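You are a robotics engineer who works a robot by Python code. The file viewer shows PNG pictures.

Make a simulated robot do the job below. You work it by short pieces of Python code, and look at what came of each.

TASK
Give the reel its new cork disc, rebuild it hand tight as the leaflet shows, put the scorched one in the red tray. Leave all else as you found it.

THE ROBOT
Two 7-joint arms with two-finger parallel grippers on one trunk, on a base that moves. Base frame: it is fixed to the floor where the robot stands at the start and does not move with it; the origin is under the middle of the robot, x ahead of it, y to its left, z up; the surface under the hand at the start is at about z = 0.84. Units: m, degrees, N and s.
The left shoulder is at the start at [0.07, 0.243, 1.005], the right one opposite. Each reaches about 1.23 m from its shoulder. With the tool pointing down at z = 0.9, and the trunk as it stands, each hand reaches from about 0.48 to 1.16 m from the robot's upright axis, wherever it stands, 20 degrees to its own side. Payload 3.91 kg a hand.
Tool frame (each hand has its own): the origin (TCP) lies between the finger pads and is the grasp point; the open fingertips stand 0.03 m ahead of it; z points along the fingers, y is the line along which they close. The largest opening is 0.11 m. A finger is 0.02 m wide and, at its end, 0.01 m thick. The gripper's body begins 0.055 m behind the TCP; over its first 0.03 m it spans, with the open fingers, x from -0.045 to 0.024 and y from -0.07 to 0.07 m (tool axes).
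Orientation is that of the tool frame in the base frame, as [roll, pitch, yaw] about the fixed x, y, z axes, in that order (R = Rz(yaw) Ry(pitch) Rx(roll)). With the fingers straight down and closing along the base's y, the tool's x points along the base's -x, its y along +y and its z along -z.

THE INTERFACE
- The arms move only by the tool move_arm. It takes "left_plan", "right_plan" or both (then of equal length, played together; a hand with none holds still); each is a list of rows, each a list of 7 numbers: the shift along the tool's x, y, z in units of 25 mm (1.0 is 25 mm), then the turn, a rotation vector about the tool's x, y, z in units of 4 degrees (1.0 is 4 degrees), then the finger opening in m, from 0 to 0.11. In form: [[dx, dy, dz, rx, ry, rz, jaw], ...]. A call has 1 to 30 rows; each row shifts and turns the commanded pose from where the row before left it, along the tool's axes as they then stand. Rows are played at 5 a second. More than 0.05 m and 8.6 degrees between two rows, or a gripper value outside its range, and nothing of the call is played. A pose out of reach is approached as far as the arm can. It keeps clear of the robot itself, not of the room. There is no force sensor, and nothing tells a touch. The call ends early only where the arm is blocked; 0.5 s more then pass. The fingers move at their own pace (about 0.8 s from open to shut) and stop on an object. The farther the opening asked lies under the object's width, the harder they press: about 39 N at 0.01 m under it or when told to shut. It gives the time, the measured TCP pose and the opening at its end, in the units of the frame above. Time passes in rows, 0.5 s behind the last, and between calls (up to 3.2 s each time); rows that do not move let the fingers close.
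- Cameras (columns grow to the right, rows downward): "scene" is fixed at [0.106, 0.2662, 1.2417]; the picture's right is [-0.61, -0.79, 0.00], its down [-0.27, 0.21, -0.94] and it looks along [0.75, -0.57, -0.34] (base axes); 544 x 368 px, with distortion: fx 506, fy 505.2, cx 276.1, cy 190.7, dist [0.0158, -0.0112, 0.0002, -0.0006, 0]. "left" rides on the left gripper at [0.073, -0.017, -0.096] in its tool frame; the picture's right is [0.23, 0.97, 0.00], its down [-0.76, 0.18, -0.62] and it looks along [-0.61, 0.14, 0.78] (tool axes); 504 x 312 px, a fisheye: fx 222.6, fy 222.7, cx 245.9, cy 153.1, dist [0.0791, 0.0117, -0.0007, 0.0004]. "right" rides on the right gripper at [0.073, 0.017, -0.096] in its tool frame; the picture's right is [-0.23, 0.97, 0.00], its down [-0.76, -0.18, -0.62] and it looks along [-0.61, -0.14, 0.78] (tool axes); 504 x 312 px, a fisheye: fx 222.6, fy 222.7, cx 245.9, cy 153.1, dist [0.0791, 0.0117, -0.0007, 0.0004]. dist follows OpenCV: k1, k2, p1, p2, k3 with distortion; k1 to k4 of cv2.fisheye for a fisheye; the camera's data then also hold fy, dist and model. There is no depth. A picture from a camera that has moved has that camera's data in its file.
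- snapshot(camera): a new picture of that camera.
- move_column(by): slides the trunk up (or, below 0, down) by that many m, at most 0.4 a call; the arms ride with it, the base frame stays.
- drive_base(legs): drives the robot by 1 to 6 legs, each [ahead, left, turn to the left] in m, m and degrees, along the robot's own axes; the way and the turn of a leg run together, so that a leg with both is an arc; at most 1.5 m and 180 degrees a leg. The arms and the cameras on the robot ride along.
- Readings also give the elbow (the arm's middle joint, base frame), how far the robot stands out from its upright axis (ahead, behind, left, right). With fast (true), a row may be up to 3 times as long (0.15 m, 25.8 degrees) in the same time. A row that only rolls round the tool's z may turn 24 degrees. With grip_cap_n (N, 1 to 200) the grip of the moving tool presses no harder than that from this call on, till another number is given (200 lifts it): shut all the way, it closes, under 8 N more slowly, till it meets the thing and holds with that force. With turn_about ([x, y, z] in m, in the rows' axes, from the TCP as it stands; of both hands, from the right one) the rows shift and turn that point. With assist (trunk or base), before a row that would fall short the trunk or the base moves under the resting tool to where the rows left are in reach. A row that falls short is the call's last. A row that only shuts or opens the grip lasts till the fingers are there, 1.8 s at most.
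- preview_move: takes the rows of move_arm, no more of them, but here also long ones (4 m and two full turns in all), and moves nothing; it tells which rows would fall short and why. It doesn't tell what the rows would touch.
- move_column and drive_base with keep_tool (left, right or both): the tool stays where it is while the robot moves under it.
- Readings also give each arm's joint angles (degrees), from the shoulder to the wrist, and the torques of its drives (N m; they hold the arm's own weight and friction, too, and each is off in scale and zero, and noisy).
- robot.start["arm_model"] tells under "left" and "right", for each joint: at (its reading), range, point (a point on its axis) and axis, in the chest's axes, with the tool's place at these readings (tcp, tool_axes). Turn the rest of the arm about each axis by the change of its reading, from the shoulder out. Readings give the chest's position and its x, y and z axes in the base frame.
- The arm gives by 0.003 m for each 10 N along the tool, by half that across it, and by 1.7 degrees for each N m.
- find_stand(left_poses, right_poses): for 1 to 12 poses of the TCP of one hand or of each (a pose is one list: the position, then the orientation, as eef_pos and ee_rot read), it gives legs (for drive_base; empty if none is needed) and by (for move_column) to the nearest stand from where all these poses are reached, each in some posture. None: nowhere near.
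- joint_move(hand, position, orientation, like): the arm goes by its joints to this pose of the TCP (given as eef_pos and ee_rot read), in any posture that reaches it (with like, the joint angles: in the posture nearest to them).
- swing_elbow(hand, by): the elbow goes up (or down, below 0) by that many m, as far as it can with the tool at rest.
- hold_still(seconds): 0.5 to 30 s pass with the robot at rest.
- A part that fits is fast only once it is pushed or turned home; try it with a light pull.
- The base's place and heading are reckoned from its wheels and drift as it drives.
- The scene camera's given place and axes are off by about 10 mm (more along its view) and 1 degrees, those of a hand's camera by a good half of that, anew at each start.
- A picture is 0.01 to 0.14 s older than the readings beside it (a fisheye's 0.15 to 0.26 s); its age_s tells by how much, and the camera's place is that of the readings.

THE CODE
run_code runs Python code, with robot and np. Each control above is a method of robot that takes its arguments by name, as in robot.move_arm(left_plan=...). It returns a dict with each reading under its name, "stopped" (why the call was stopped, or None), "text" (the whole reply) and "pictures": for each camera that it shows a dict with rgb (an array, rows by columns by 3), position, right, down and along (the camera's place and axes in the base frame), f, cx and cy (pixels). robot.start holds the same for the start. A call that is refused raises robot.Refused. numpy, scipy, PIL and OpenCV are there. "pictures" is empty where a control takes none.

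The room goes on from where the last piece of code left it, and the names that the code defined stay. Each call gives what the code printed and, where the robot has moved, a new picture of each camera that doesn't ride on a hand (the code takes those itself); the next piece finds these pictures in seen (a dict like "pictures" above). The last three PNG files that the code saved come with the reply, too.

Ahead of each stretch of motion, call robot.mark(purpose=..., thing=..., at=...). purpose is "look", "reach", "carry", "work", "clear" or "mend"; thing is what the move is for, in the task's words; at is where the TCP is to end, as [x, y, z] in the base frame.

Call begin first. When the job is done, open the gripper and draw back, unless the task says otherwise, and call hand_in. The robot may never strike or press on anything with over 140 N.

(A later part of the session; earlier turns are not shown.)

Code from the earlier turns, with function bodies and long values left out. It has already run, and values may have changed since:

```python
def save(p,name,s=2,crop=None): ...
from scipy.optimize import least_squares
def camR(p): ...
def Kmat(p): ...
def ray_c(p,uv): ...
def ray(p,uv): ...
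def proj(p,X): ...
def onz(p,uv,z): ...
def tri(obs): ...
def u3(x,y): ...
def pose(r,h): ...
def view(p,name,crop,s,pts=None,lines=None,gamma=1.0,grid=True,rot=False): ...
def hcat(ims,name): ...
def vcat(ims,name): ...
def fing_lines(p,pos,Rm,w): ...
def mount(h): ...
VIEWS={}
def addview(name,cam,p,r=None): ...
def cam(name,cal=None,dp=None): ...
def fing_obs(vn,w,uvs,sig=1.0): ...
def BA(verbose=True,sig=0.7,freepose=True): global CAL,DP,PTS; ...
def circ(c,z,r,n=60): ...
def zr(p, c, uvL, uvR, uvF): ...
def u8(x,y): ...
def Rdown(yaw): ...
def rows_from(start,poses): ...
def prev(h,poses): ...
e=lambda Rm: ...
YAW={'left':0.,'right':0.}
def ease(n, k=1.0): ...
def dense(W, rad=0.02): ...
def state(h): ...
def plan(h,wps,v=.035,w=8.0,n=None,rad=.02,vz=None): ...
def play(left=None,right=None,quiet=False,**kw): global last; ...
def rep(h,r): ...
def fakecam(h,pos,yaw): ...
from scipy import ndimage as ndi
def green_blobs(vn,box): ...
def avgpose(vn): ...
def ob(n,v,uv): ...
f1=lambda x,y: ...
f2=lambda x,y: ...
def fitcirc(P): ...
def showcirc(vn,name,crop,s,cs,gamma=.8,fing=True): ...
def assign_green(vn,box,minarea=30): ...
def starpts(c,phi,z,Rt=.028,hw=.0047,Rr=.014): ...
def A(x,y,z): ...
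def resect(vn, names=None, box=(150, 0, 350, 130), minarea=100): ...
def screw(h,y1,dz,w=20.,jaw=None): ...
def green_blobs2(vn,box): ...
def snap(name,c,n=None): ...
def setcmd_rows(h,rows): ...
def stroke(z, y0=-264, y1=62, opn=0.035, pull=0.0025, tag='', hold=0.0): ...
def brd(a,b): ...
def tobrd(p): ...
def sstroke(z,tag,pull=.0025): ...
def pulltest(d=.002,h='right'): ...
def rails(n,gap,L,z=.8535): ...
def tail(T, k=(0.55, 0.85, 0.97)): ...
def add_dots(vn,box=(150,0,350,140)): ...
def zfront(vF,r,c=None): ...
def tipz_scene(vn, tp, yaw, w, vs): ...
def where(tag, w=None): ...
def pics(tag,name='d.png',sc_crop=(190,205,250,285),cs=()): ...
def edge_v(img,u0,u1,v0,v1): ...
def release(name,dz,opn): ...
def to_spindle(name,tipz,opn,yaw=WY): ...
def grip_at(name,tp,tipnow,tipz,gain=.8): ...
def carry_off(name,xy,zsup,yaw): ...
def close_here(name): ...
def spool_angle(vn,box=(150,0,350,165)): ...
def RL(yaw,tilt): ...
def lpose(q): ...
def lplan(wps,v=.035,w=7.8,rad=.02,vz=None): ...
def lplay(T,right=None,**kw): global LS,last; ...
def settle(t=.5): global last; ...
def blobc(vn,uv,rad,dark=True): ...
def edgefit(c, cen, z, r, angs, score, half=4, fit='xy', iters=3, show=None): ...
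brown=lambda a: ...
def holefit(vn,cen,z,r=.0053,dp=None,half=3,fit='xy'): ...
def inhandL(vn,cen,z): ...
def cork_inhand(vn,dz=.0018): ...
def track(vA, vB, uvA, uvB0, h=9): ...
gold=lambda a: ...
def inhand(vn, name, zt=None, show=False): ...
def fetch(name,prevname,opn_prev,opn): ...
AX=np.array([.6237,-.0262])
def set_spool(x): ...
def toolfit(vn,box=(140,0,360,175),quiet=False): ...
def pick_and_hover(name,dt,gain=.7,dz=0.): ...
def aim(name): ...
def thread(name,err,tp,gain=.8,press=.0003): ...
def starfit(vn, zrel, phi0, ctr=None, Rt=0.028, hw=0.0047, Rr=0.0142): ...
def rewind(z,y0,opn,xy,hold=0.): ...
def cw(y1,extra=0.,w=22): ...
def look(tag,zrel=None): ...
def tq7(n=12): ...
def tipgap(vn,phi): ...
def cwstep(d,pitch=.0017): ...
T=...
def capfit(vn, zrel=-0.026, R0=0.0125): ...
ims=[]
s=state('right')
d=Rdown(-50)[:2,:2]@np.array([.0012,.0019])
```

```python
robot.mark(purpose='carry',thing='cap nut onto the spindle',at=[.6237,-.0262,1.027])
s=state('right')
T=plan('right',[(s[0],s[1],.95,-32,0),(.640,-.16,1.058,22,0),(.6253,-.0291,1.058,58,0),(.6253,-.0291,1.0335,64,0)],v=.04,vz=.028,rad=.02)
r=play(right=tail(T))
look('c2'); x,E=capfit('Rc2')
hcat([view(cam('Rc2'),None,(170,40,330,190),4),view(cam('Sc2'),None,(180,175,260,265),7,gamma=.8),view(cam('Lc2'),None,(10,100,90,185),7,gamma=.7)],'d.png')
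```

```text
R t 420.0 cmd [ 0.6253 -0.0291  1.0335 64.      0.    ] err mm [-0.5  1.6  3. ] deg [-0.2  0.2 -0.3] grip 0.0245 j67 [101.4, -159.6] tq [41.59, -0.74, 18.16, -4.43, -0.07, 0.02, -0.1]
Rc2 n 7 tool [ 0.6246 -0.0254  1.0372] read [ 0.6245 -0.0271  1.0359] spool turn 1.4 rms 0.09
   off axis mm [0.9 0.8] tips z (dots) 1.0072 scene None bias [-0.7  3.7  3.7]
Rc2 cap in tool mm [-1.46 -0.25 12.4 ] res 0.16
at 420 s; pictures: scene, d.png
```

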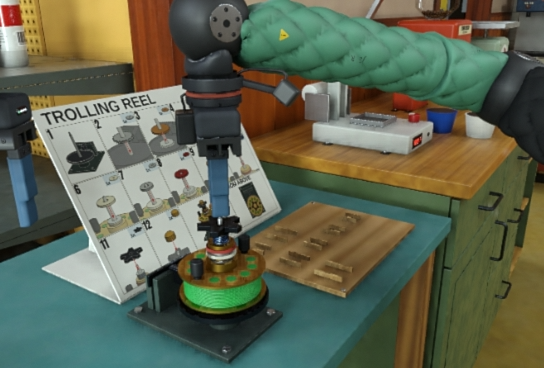

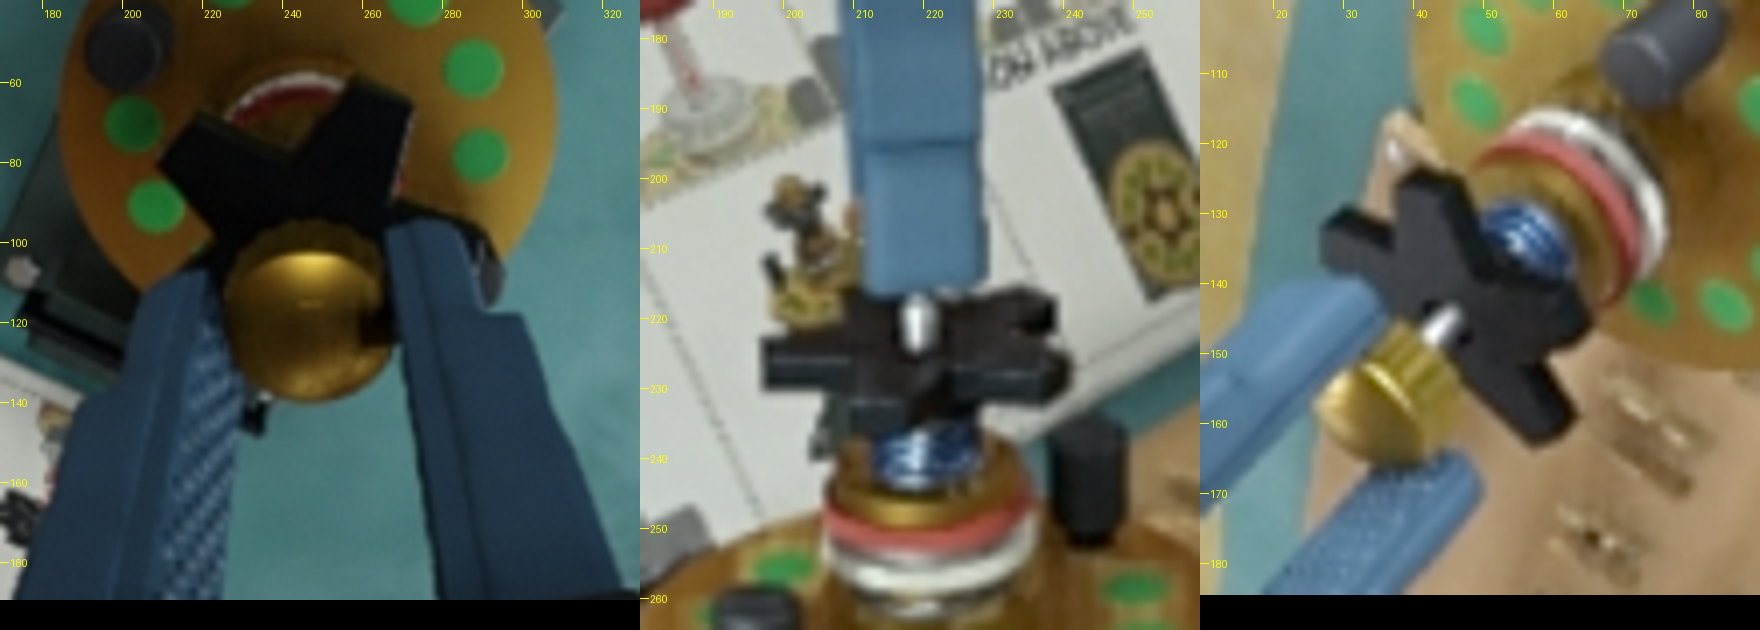

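```python
tp=look('c3'); x,E=capfit('Rc3')
capxy=tp[:2]+Rdown(64)[:2,:2]@(x[:2]-np.array([-.00116,-.00016]))
print('cap off axis',(capxy-AX)*1000)
```

```text
Rc3 n 7 tool [ 0.6246 -0.0254  1.0372] read [ 0.6245 -0.0271  1.0359] spool turn 1.4 rms 0.09
   off axis mm [0.9 0.8] tips z (dots) 1.0072 scene None bias [-0.7  3.7  3.7]
Rc3 cap in tool mm [-1.43 -0.23 12.42] res 0.15
cap off axis [1.1117 1.0384]
at 420 s; pictures: none, as the robot has not moved
```

```python
s=state('right'); xy=s[:2]-np.array([.0010,.0009])
r=play(right=[(xy[0],xy[1],z,64,0) for z in (1.0318,1.0285,1.0255,1.0232,1.0220,1.0216)])
look('c4'); x,E=capfit('Rc4')
hcat([view(cam('Rc4'),None,(170,40,330,190),4),view(cam('Sc4'),None,(180,175,260,265),7,gamma=.8),view(cam('Lc4'),None,(10,100,90,185),7,gamma=.7)],'d.png')
```

```text
R t 421.3 cmd [ 0.6243 -0.03    1.0216 64.      0.    ] err mm [-1.3  1.4  7. ] deg [-0.   0.2 -0.3] grip 0.0244 j67 [100.9, -159.5] tq [37.52, 0.53, 14.24, -2.5, 0.07, 0.41, -0.08]
Rc4 n 7 tool [ 0.6234 -0.0272  1.0277] read [ 0.6231 -0.028   1.0277] spool turn 1.3 rms 0.08
   off axis mm [-0.3 -1. ] tips z (dots) 0.9977 scene None bias [-0.9  2.8  6.1]
Rc4 cap in tool mm [-3.42  0.58 12.48] res 0.73
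at 421 s; pictures: scene, d.png
```

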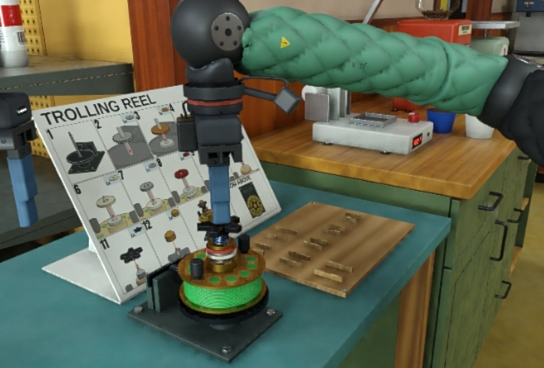

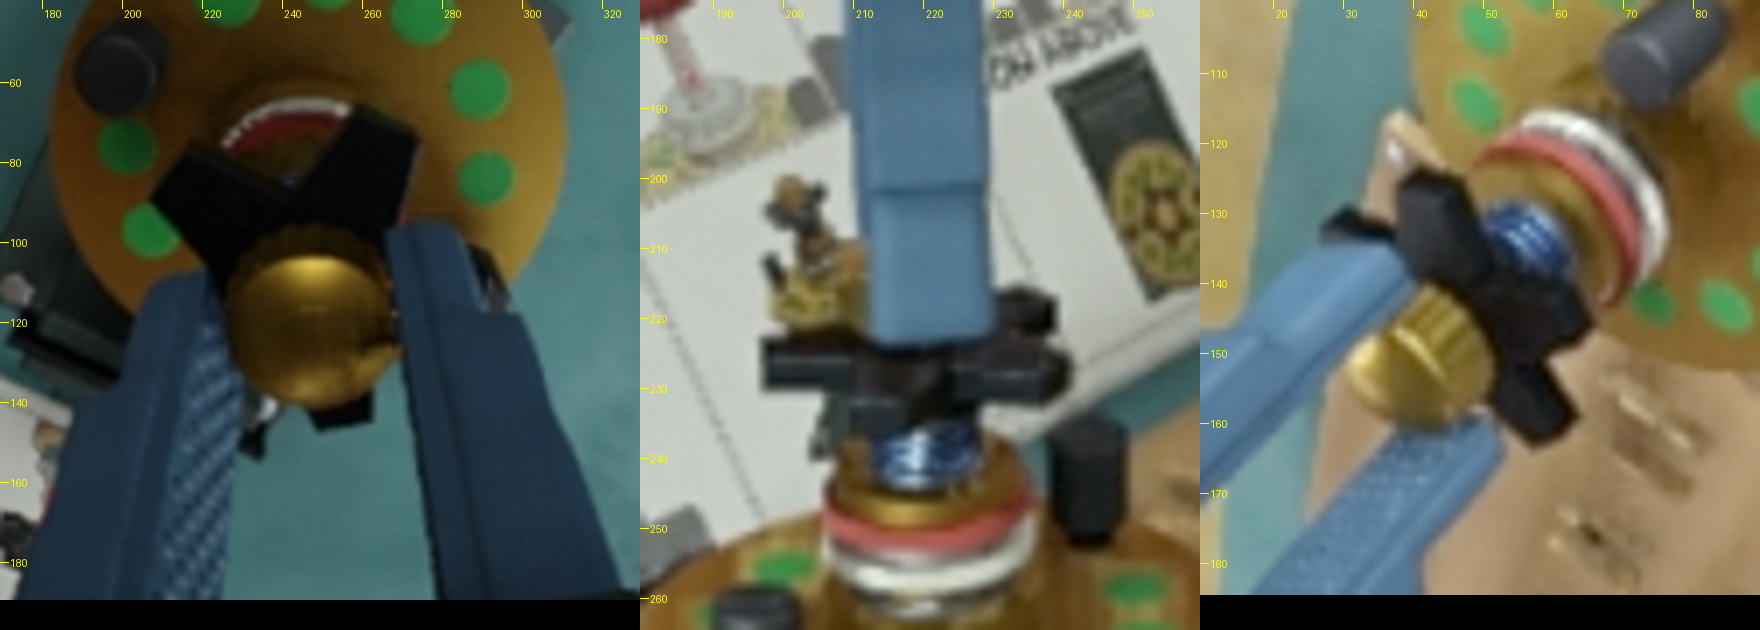

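```python
robot.mark(purpose='work',thing='cap nut: screw on clockwise',at=[.6237,-.0262,1.0265])
s=state('right'); T=np.array(screw('right',-260,-.0009,w=22)); off=np.array([-.0009,.0001])
for q in T:
    u=(q[3]-64)/(-324); b=np.array([-.0012,.0029])*(1-u)+np.array([-.0011,.0025])*u
    q[:2]=AX-Rdown(q[3])[:2,:2]@off-b
print(T[[0,-1]].round(4))
r=play(right=T); look('c5')
pulltest(.0052); look('c6'); x,E=capfit('Rc6')
hcat([view(cam('Rc6'),None,(170,40,330,190),4),view(cam('Sc5'),None,(185,185,255,255),8,gamma=.8),view(cam('Sc6'),None,(185,185,255,255),8,gamma=.8)],'d.png')
```

```text
[[   0.6245   -0.0299    1.0216   60.2707    0.    ]
 [   0.6251   -0.0296    1.0207 -260.        0.    ]]
R t 425.3 cmd [   0.6251   -0.0296    1.0207 -260.        0.    ] err mm [-0.5  3.   4.7] deg [-0.3 -0.2 -0.2] grip 0.024 j67 [70.7, 149.0] tq [32.54, -5.09, 12.28, -9.27, 0.18, -0.64, -0.14]
Rc5 n 5 tool [ 0.6238 -0.0267  1.0255] read [ 0.6242 -0.0268  1.0249] spool turn -0.2 rms 0.04
   off axis mm [ 0.1 -0.5] tips z (dots) 0.9955 scene [0.9977 1.0069] bias [-1.3  2.8  4.8]
R t 425.8 cmd [   0.6251   -0.0296    1.0259 -260.        0.    ] err mm [-0.5  3.  -0.5] deg [-0.3 -0.1 -0.3] grip 0.024 j67 [70.7, 149.1] tq [38.49, -2.68, 17.55, -11.98, 0.15, -0.18, -0.04]
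followed mm 0.0 of 5.2
Rc6 n 5 tool [ 0.6238 -0.0268  1.0256] read [ 0.6241 -0.0268  1.0249] spool turn 1.3 rms 0.05
   off axis mm [ 0.1 -0.6] tips z (dots) 0.9956 scene [0.9976 1.0069] bias [-1.2  2.7 -0.3]
Rc6 cap in tool mm [-3.98  0.56 12.64] res 0.82
at 426 s; pictures: scene, d.png
```

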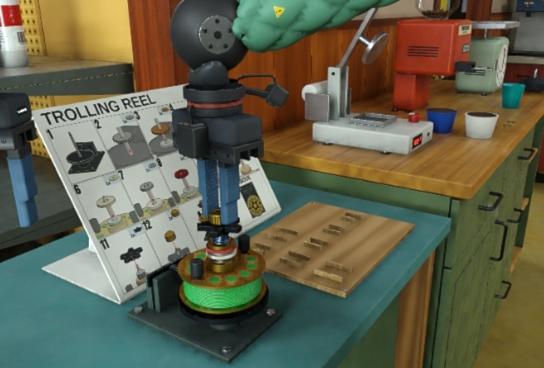

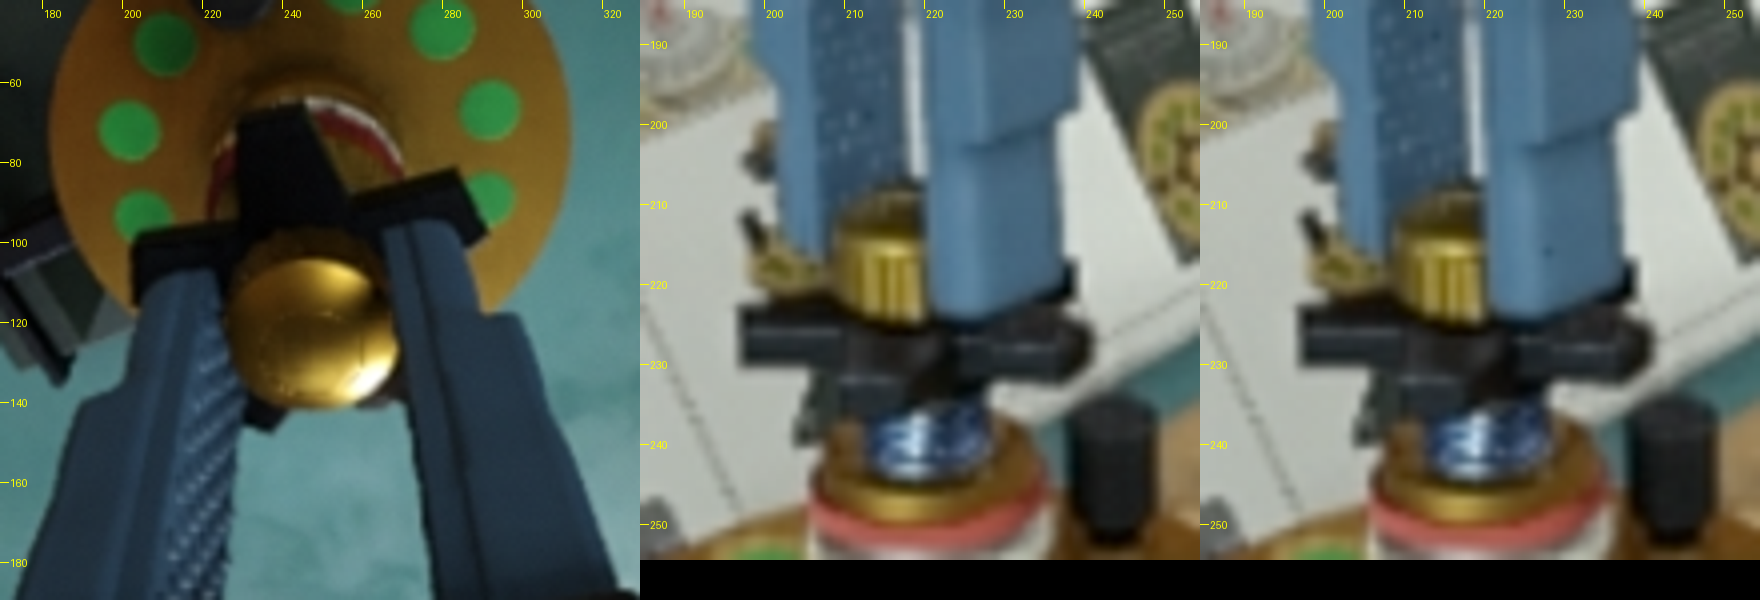

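```python
robot.mark(purpose='work',thing='cap nut: screw on clockwise',at=[.6237,-.0262,1.023])
XY66=np.array([.6250,-.0291]); XY258=np.array([.6249,-.0288])
rewind(1.0224,64,.036,XY66); look('c7')
r=cw(-260,-.0001); look('c8')
if r['right_joint torques'][6]<.15 and not r['stopped']:
    rewind(1.0212,64,.036,XY66); look('c9')
    r=cw(-260,-.0001); look('c10')
    hcat([view(cam('Rc10'),None,(170,40,330,190),4),view(cam('Sc8'),None,(185,185,255,255),8,gamma=.8),view(cam('Sc10'),None,(185,185,255,255),8,gamma=.8)],'d.png')
```

```text
R t 430.6 cmd [ 0.625  -0.0291  1.0224 64.      0.    ] err mm [-2.2  2.8  2.5] deg [-0.1  0.  -0.3] grip 0.0247 j67 [100.6, -159.6] tq [42.02, -1.03, 17.94, -3.26, 0.14, -0.06, 0.06]
Rc7 n 6 tool [ 0.6232 -0.027   1.0245] read [ 0.6233 -0.0265  1.0245] spool turn 1.2 rms 0.07
   off axis mm [-0.5 -0.8] tips z (dots) 0.9945 scene None bias [-1.8  2.1  2.1]
R t 434.5 cmd [   0.6249   -0.0288    1.0212 -260.        0.    ] err mm [-1.   2.   2.3] deg [-0.2 -0.1 -0.4] grip 0.0243 j67 [70.8, 149.5] tq [35.28, -4.35, 14.38, -9.55, 0.5, -0.44, -0.21]
Rc8 n 5 tool [ 0.6237 -0.0268  1.0232] read [ 0.6244 -0.0263  1.0229] spool turn -0.6 rms 0.05
   off axis mm [ 0.  -0.6] tips z (dots) 0.9932 scene [0.995  1.0056] bias [-1.2  2.   2.1]
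R t 439.3 cmd [ 0.625  -0.0291  1.0212 64.      0.    ] err mm [-1.5  2.3  2.1] deg [ 0.1  0.3 -0.3] grip 0.0249 j67 [100.7, -159.5] tq [41.35, 0.14, 17.31, -4.51, -0.44, -0.06, -0.01]
Rc9 n 6 tool [ 0.6234 -0.027   1.0232] read [ 0.6237 -0.0267  1.0229] spool turn 1.2 rms 0.08
   off axis mm [-0.3 -0.8] tips z (dots) 0.9932 scene None bias [-1.6  2.1  2. ]
R t 443.2 cmd [   0.6249   -0.0288    1.02   -260.        0.    ] err mm [-0.9  1.2  1.8] deg [-0.2 -0.1 -0.1] grip 0.0249 j67 [71.4, 150.2] tq [34.95, -3.73, 13.93, -7.54, 0.56, 0.11, -0.21]
Rc10 n 6 tool [ 0.6236 -0.0268  1.0224] read [ 0.6236 -0.0266  1.0221] spool turn -2.0 rms 0.14
   off axis mm [-0.1 -0.6] tips z (dots) 0.9924 scene [0.9939 1.0042] bias [-1.3  2.   2.4]
at 443 s; pictures: scene, d.png
```

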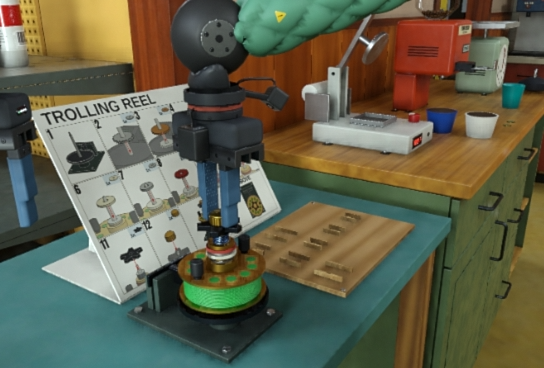

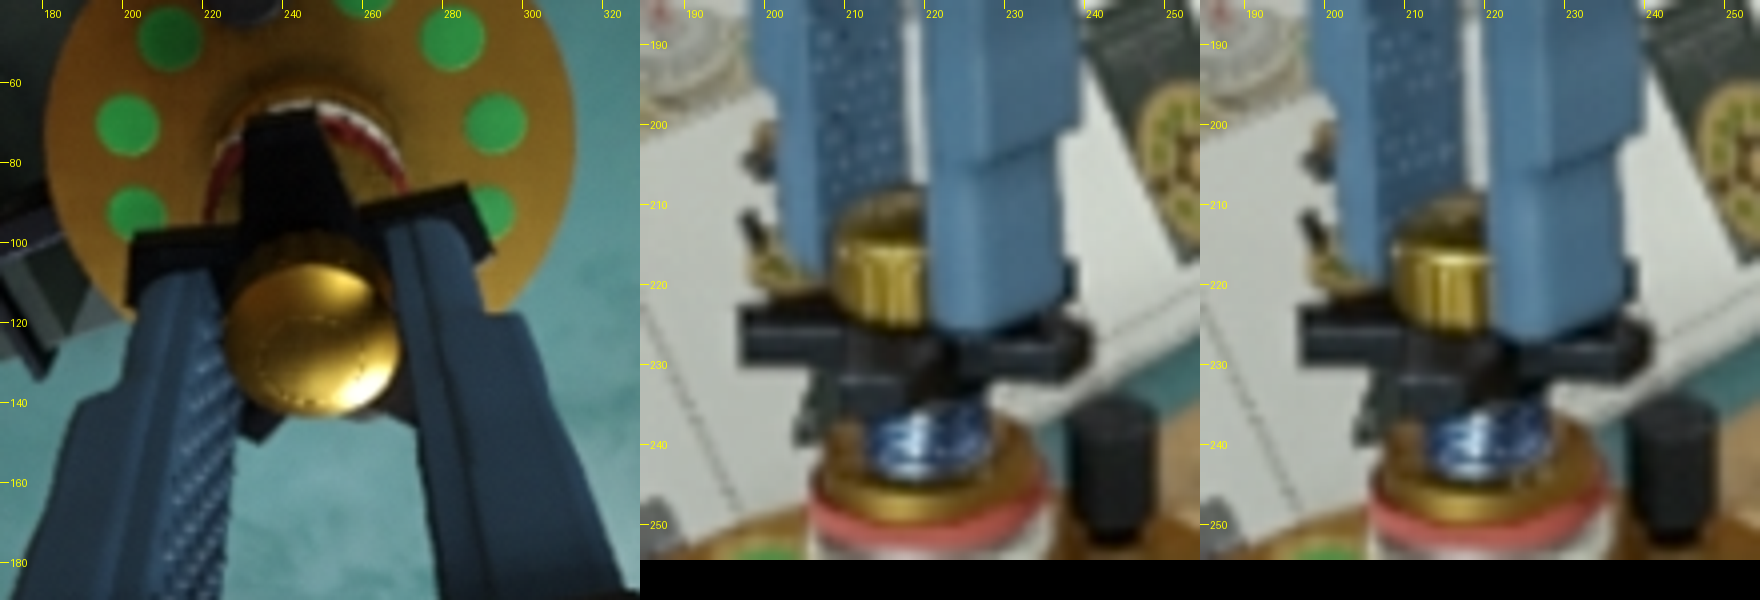

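```python
robot.mark(purpose='work',thing='cap nut: screw on clockwise',at=[.6237,-.0262,1.0215])
XY66=np.array([.6252,-.0286]); XY258=np.array([.6250,-.0284])
rewind(1.0205,64,.036,XY66); look('c11')
r=cw(-260,0.); look('c12')
hcat([view(cam('Rc12'),None,(190,70,310,170),4),view(cam('S3'),None,(190,195,250,255),8,gamma=.8),view(cam('Sc10'),None,(190,195,250,255),8,gamma=.8),view(cam('Sc12'),None,(190,195,250,255),8,gamma=.8)],'d.png')
```

```text
R t 448.2 cmd [ 0.6252 -0.0286  1.0205 64.      0.    ] err mm [-1.   3.9  2.9] deg [-0.   0.1 -0.1] grip 0.0246 j67 [100.9, -159.6] tq [42.59, -2.1, 17.7, -2.61, 0.41, -0.09, -0.08]
Rc11 n 6 tool [ 0.6239 -0.0261  1.0223] read [ 0.6237 -0.025   1.0226] spool turn 3.2 rms 0.07
   off axis mm [0.2 0.1] tips z (dots) 0.9923 scene None bias [-1.3  2.5  1.8]
R t 452.2 cmd [   0.625    -0.0284    1.0194 -260.        0.    ] err mm [-2.3  2.9  2.9] deg [ 0.1  0.  -0.7] grip 0.0246 j67 [71.5, 150.6] tq [36.95, -2.21, 13.42, -9.97, -0.29, 0.51, -0.07]
Rc12 n 5 tool [ 0.6236 -0.0259  1.0211] read [ 0.6237 -0.0259  1.0212] spool turn -1.5 rms 0.05
code45:4: RuntimeWarning: divide by zero encountered in divide
  t=bl/hi; i=np.nonzero(t<.5)[0].min()-1; return v0+i+(t[i]-.5)/(t[i]-t[i+1])
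code45:4: RuntimeWarning: invalid value encountered in divide
  t=bl/hi; i=np.nonzero(t<.5)[0].min()-1; return v0+i+(t[i]-.5)/(t[i]-t[i+1])
   off axis mm [-0.1  0.3] tips z (dots) 0.9911 scene None bias [-1.4  2.5  1.7]
at 452 s; pictures: scene, d.png
```

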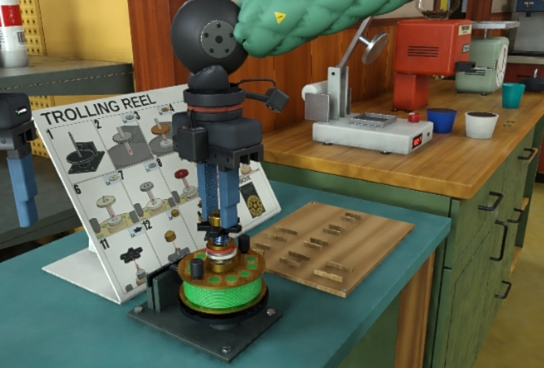

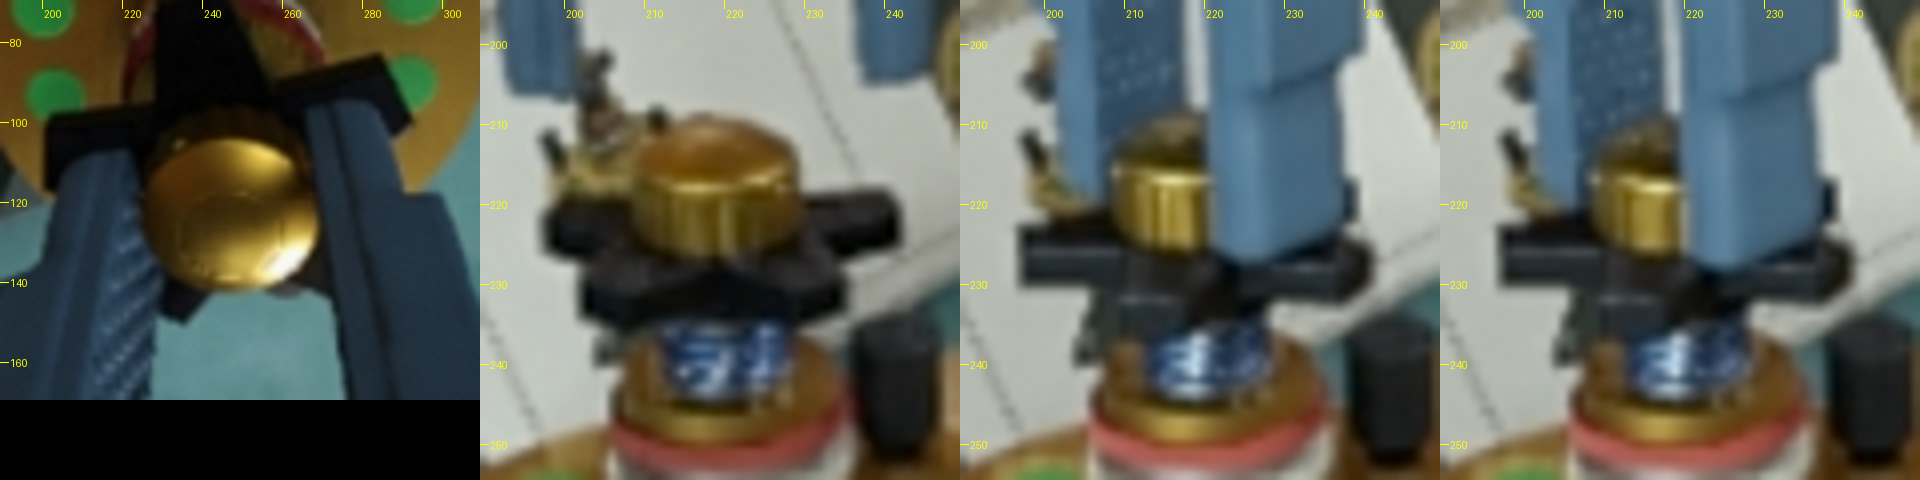

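```python
robot.mark(purpose='work',thing='cap nut: tighten by hand',at=[.6237,-.0262,1.021])
rewind(1.0196,64,.036,XY66)
r=cw(-66,0.); snap('Rd0','right',1); k=0
while r['right_joint torques'][6]<.14 and YAW['right']>-125 and not r['stopped']:
    r=cwstep(14,.00125); k+=1; snap('Rd%d'%k,'right',1)
look('c13')
hcat([view(cam('Rc13'),None,(190,70,310,170),4),view(cam('S3'),None,(190,195,250,255),8,gamma=.8),view(cam('Sc13'),None,(190,195,250,255),8,gamma=.8)],'d.png')
```

```text
R t 457.0 cmd [ 0.6252 -0.0286  1.0196 64.      0.    ] err mm [-2.6  0.9  4. ] deg [-0.1  0.4 -0.3] grip 0.0242 j67 [101.0, -159.4] tq [42.3, 0.8, 17.92, -5.69, -0.3, 0.1, -0.07]
R t 459.0 cmd [  0.6251  -0.0285   1.0191 -66.       0.    ] err mm [-2.4  4.1  2. ] deg [ 0.2  0.1 -0.4] grip 0.0238 j67 [91.4, -32.5] tq [39.83, 1.37, 16.86, -6.5, -0.29, 0.77, 0.04]
R t 459.6 cmd [  0.6251  -0.0285   1.0191 -80.       0.    ] err mm [-2.2  4.   2. ] deg [ 0.5 -0.  -0.2] grip 0.0238 j67 [89.9, -19.4] tq [41.07, 1.93, 16.1, -5.7, 0.01, 1.38, -0.08]
R t 460.2 cmd [  0.6251  -0.0285   1.0191 -94.       0.    ] err mm [-2.7  1.3  2.6] deg [ 0.4 -0.  -0. ] grip 0.0242 j67 [89.2, -5.8] tq [39.84, 0.59, 15.84, -5.23, 0.11, 1.14, 0.3]
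Rc13 n 5 tool [ 0.6233 -0.0265  1.0212] read [ 0.6225 -0.0273  1.0205] spool turn 0.7 rms 0.11
   off axis mm [-0.4 -0.3] tips z (dots) 0.9912 scene [0.9918 0.9891] bias [-1.8  2.   2.1]
at 460 s; pictures: scene, d.png
```

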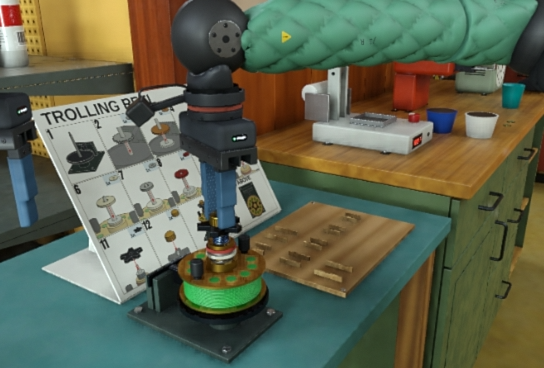

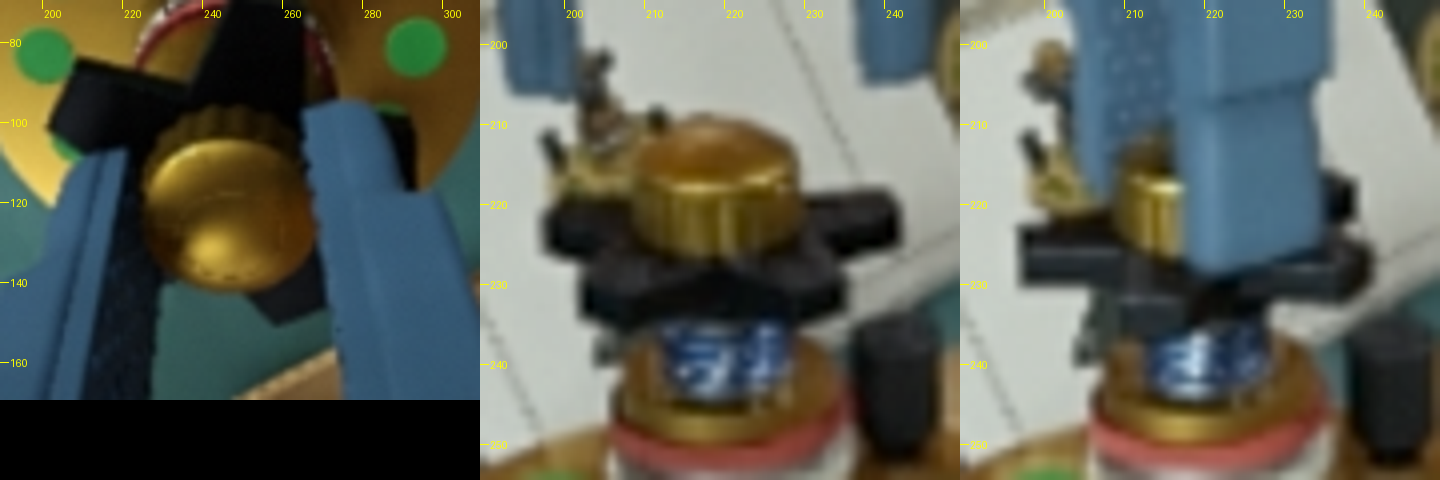

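```python
r=cwstep(8,0.); snap('Rd3','right',1); snap('Sd3','scene'); snap('Ld3','left',1)
ims=[view(cam(n),None,(220,88,276,118),8.5,gamma=.55) for n in ['Rd0','Rd1','Rc13','Rd3']]
hcat(ims,'d.png')
hcat([view(cam(n),None,(200,205,235,232),14,gamma=.8) for n in ['Sc13','Sd3']]+[view(cam(n),None,(25,135,60,165),13,gamma=.8) for n in ['Lc13','Ld3']],'e.png')
```

```text
R t 460.8 cmd [   0.6251   -0.0285    1.0191 -102.        0.    ] err mm [-2.4  2.7  2.7] deg [-0.  -0.1 -0.1] grip 0.0247 j67 [88.4, 1.9] tq [39.9, -4.22, 17.05, -5.9, 0.29, -0.19, 0.19]
at 461 s; pictures: scene, d.png, e.png
```

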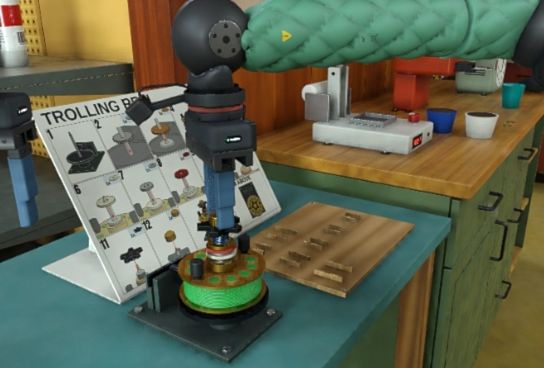

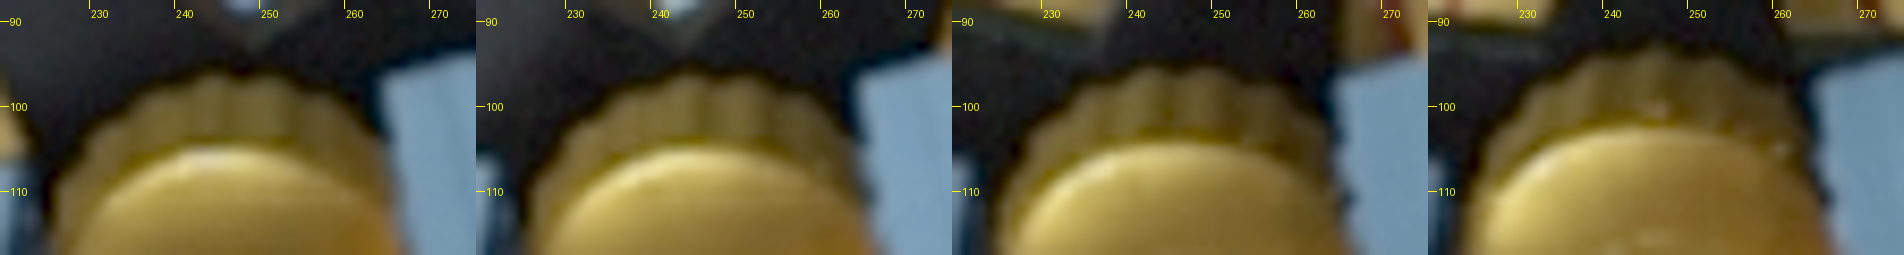

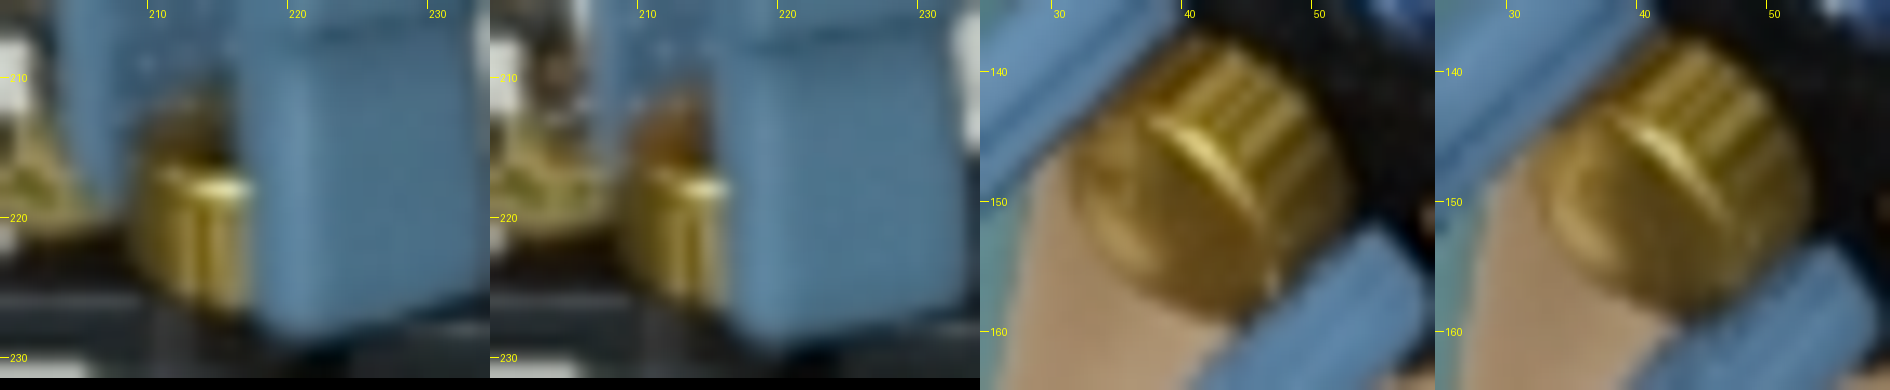

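```python
robot.mark(purpose='clear',thing='cap nut',at=[.60,-.22,1.09])
s=state('right')
T=plan('right',[(s[0],s[1],1.075,-98,.065),(.60,-.22,1.09,-70,.075)],v=.04,vz=.025,rad=.02)
r=play(right=np.r_[[(s[0],s[1],s[2],s[3],.05)],np.c_[T[:,:4],np.maximum(T[:,4],.05)]])
snap('Sz','scene'); snap('Lz','left',1); snap('Rz','right',1)
hcat([view(cam(n),None,(160,190,280,330),7,gamma=.8) for n in ['S0','Sz']],'d.png')
hcat([view(cam(n),None,(0,0,544,368),1.7,grid=False) for n in ['S0','Sz']],'e.png')
hcat([view(cam(n),None,(0,0,504,312),1.9,grid=False) for n in ['Lz','Rz']],'f.png')
```

```text
R t 464.1 cmd [  0.6    -0.22    1.09  -70.      0.075] err mm [-1.4  2.4  1.9] deg [-0.1  0.2 -0.5] grip 0.0746 j67 [101.4, -41.1] tq [33.27, -9.16, 16.65, -7.05, -0.03, 0.02, -0.09]
at 464 s; pictures: scene, d.png, e.png, f.png
```

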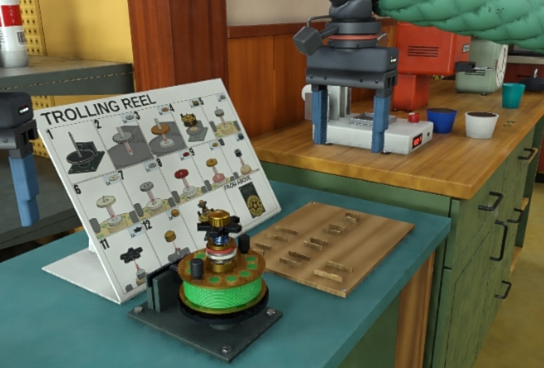

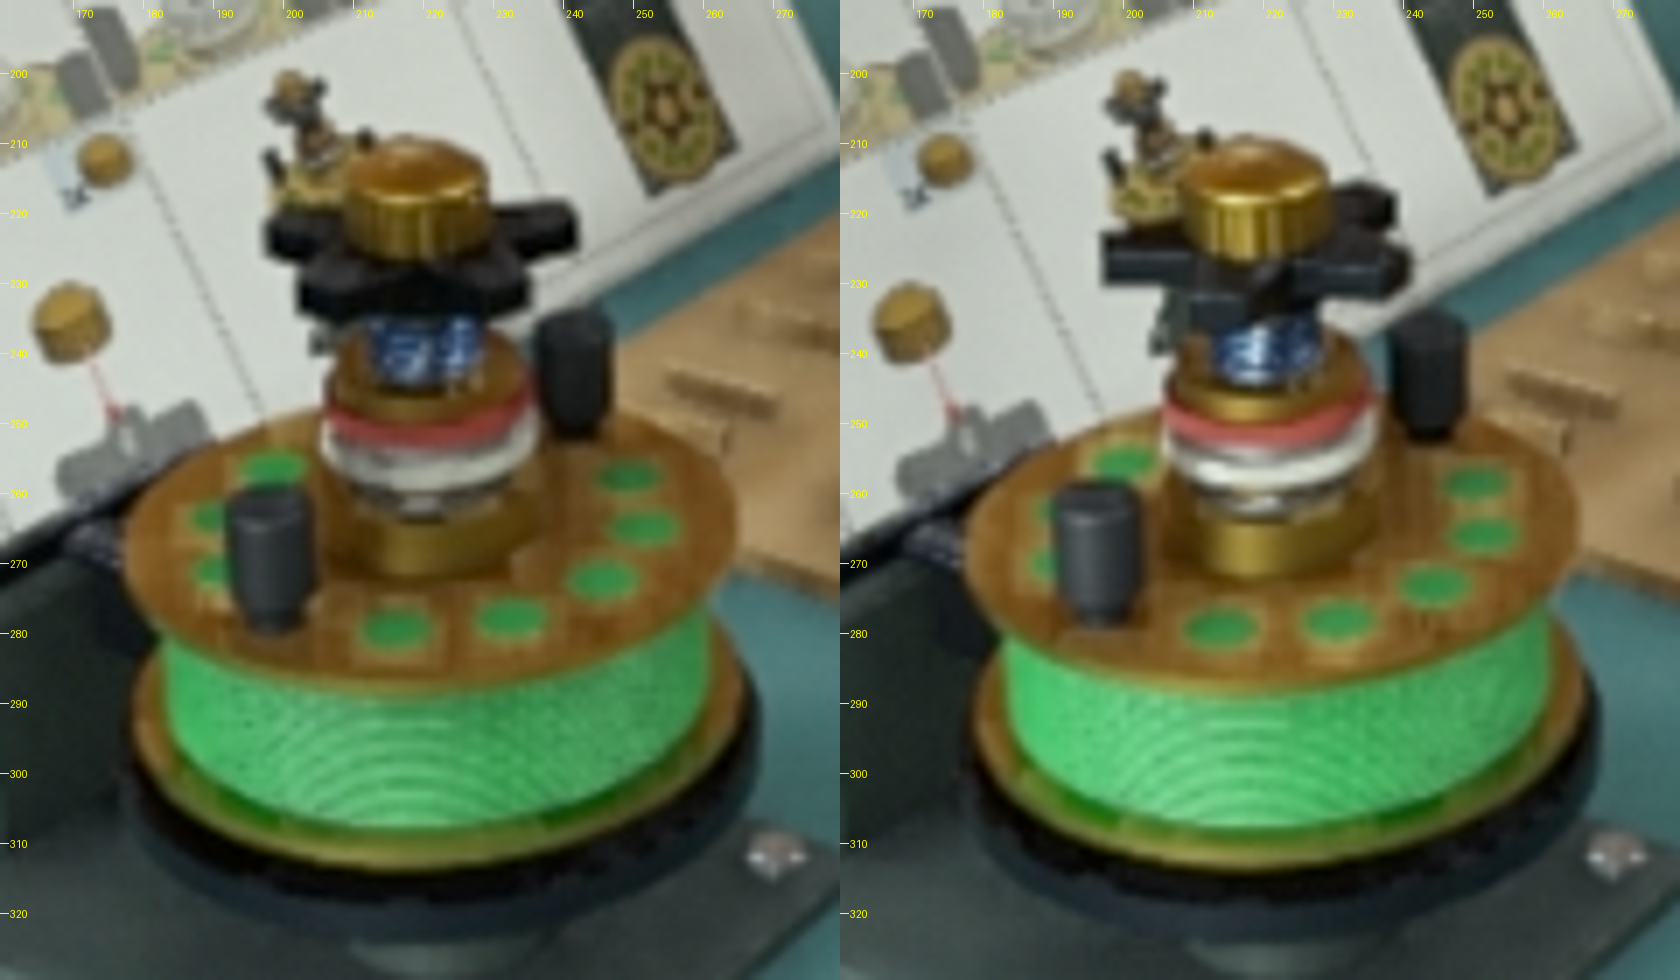

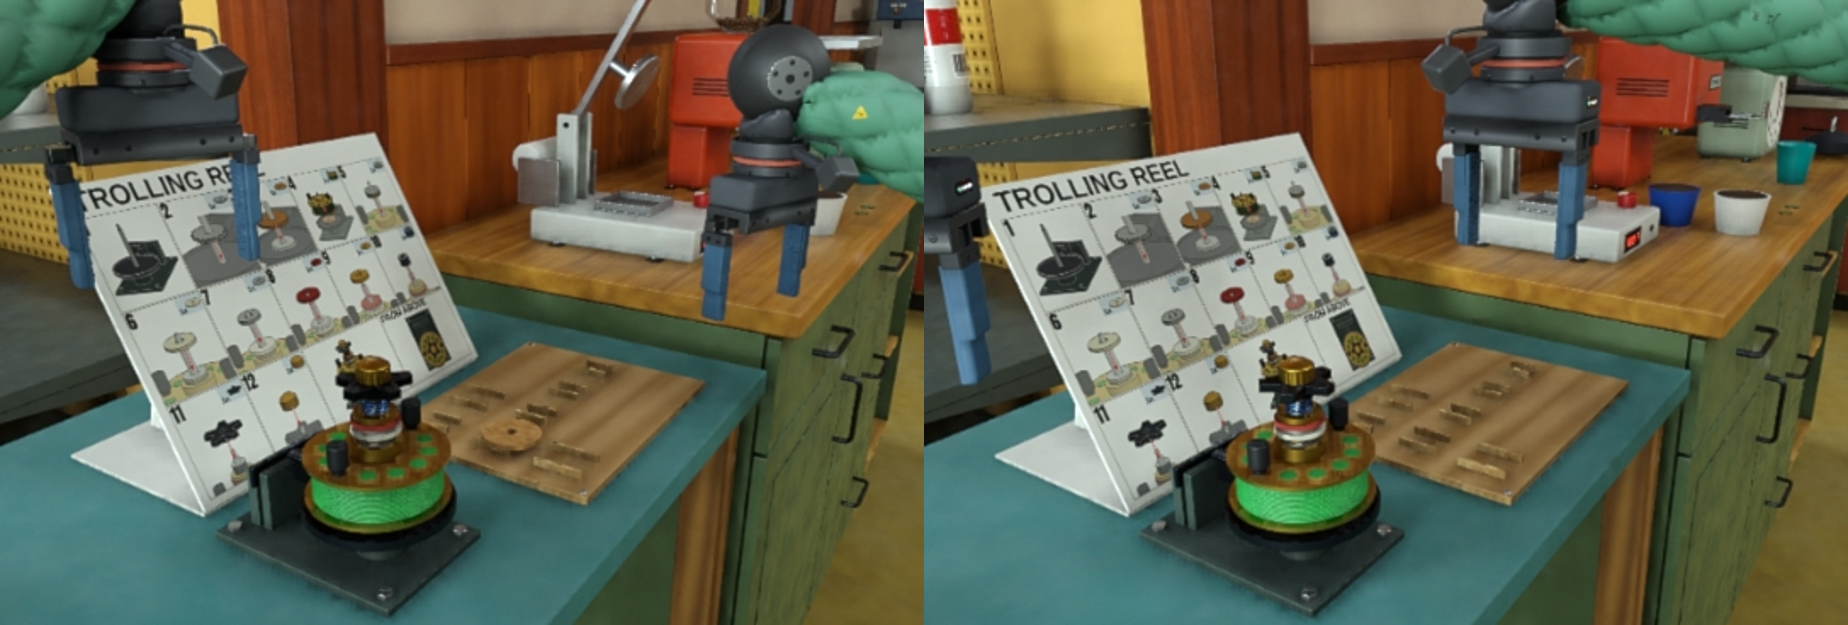

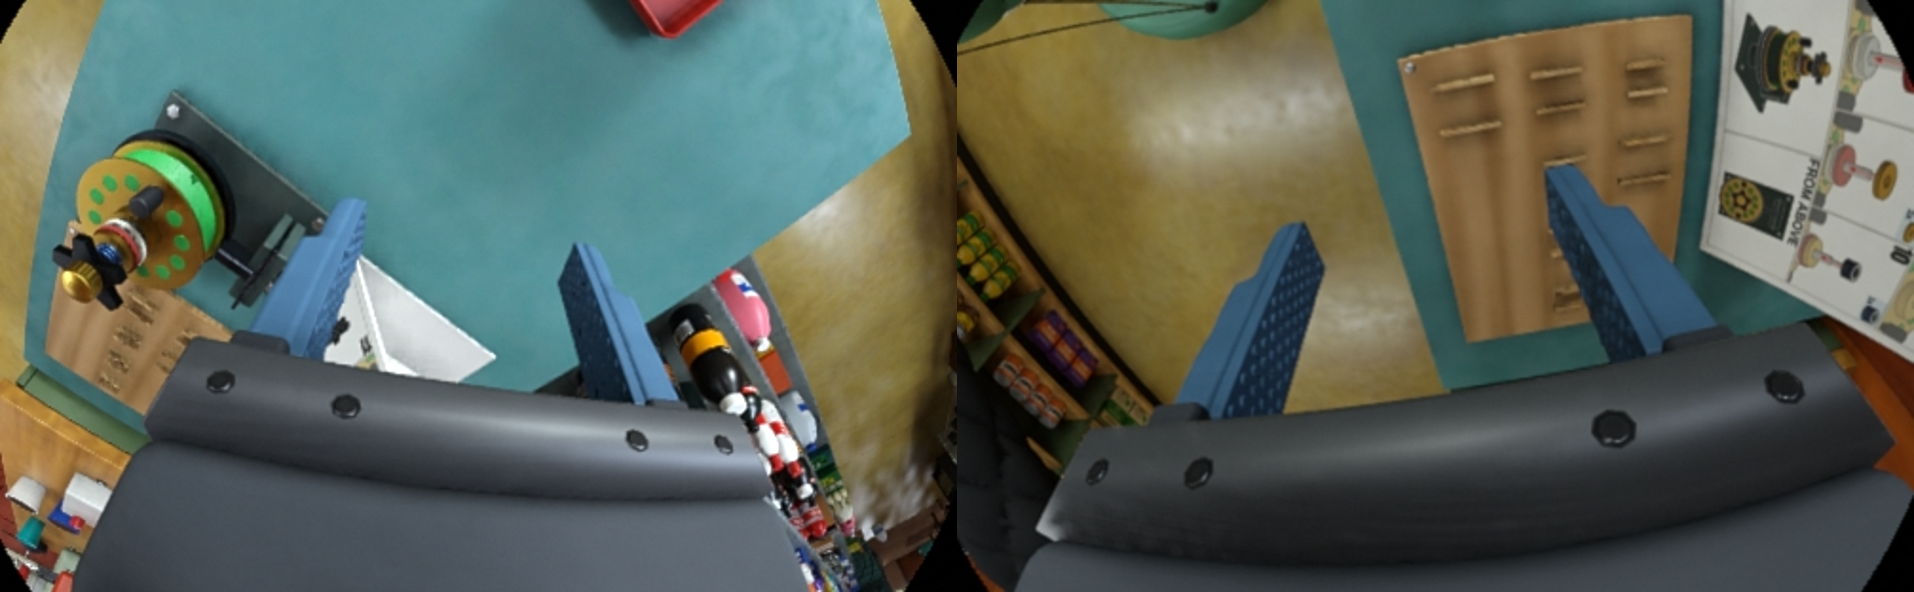

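Request:
hand_in()

```text
Handed in.
```

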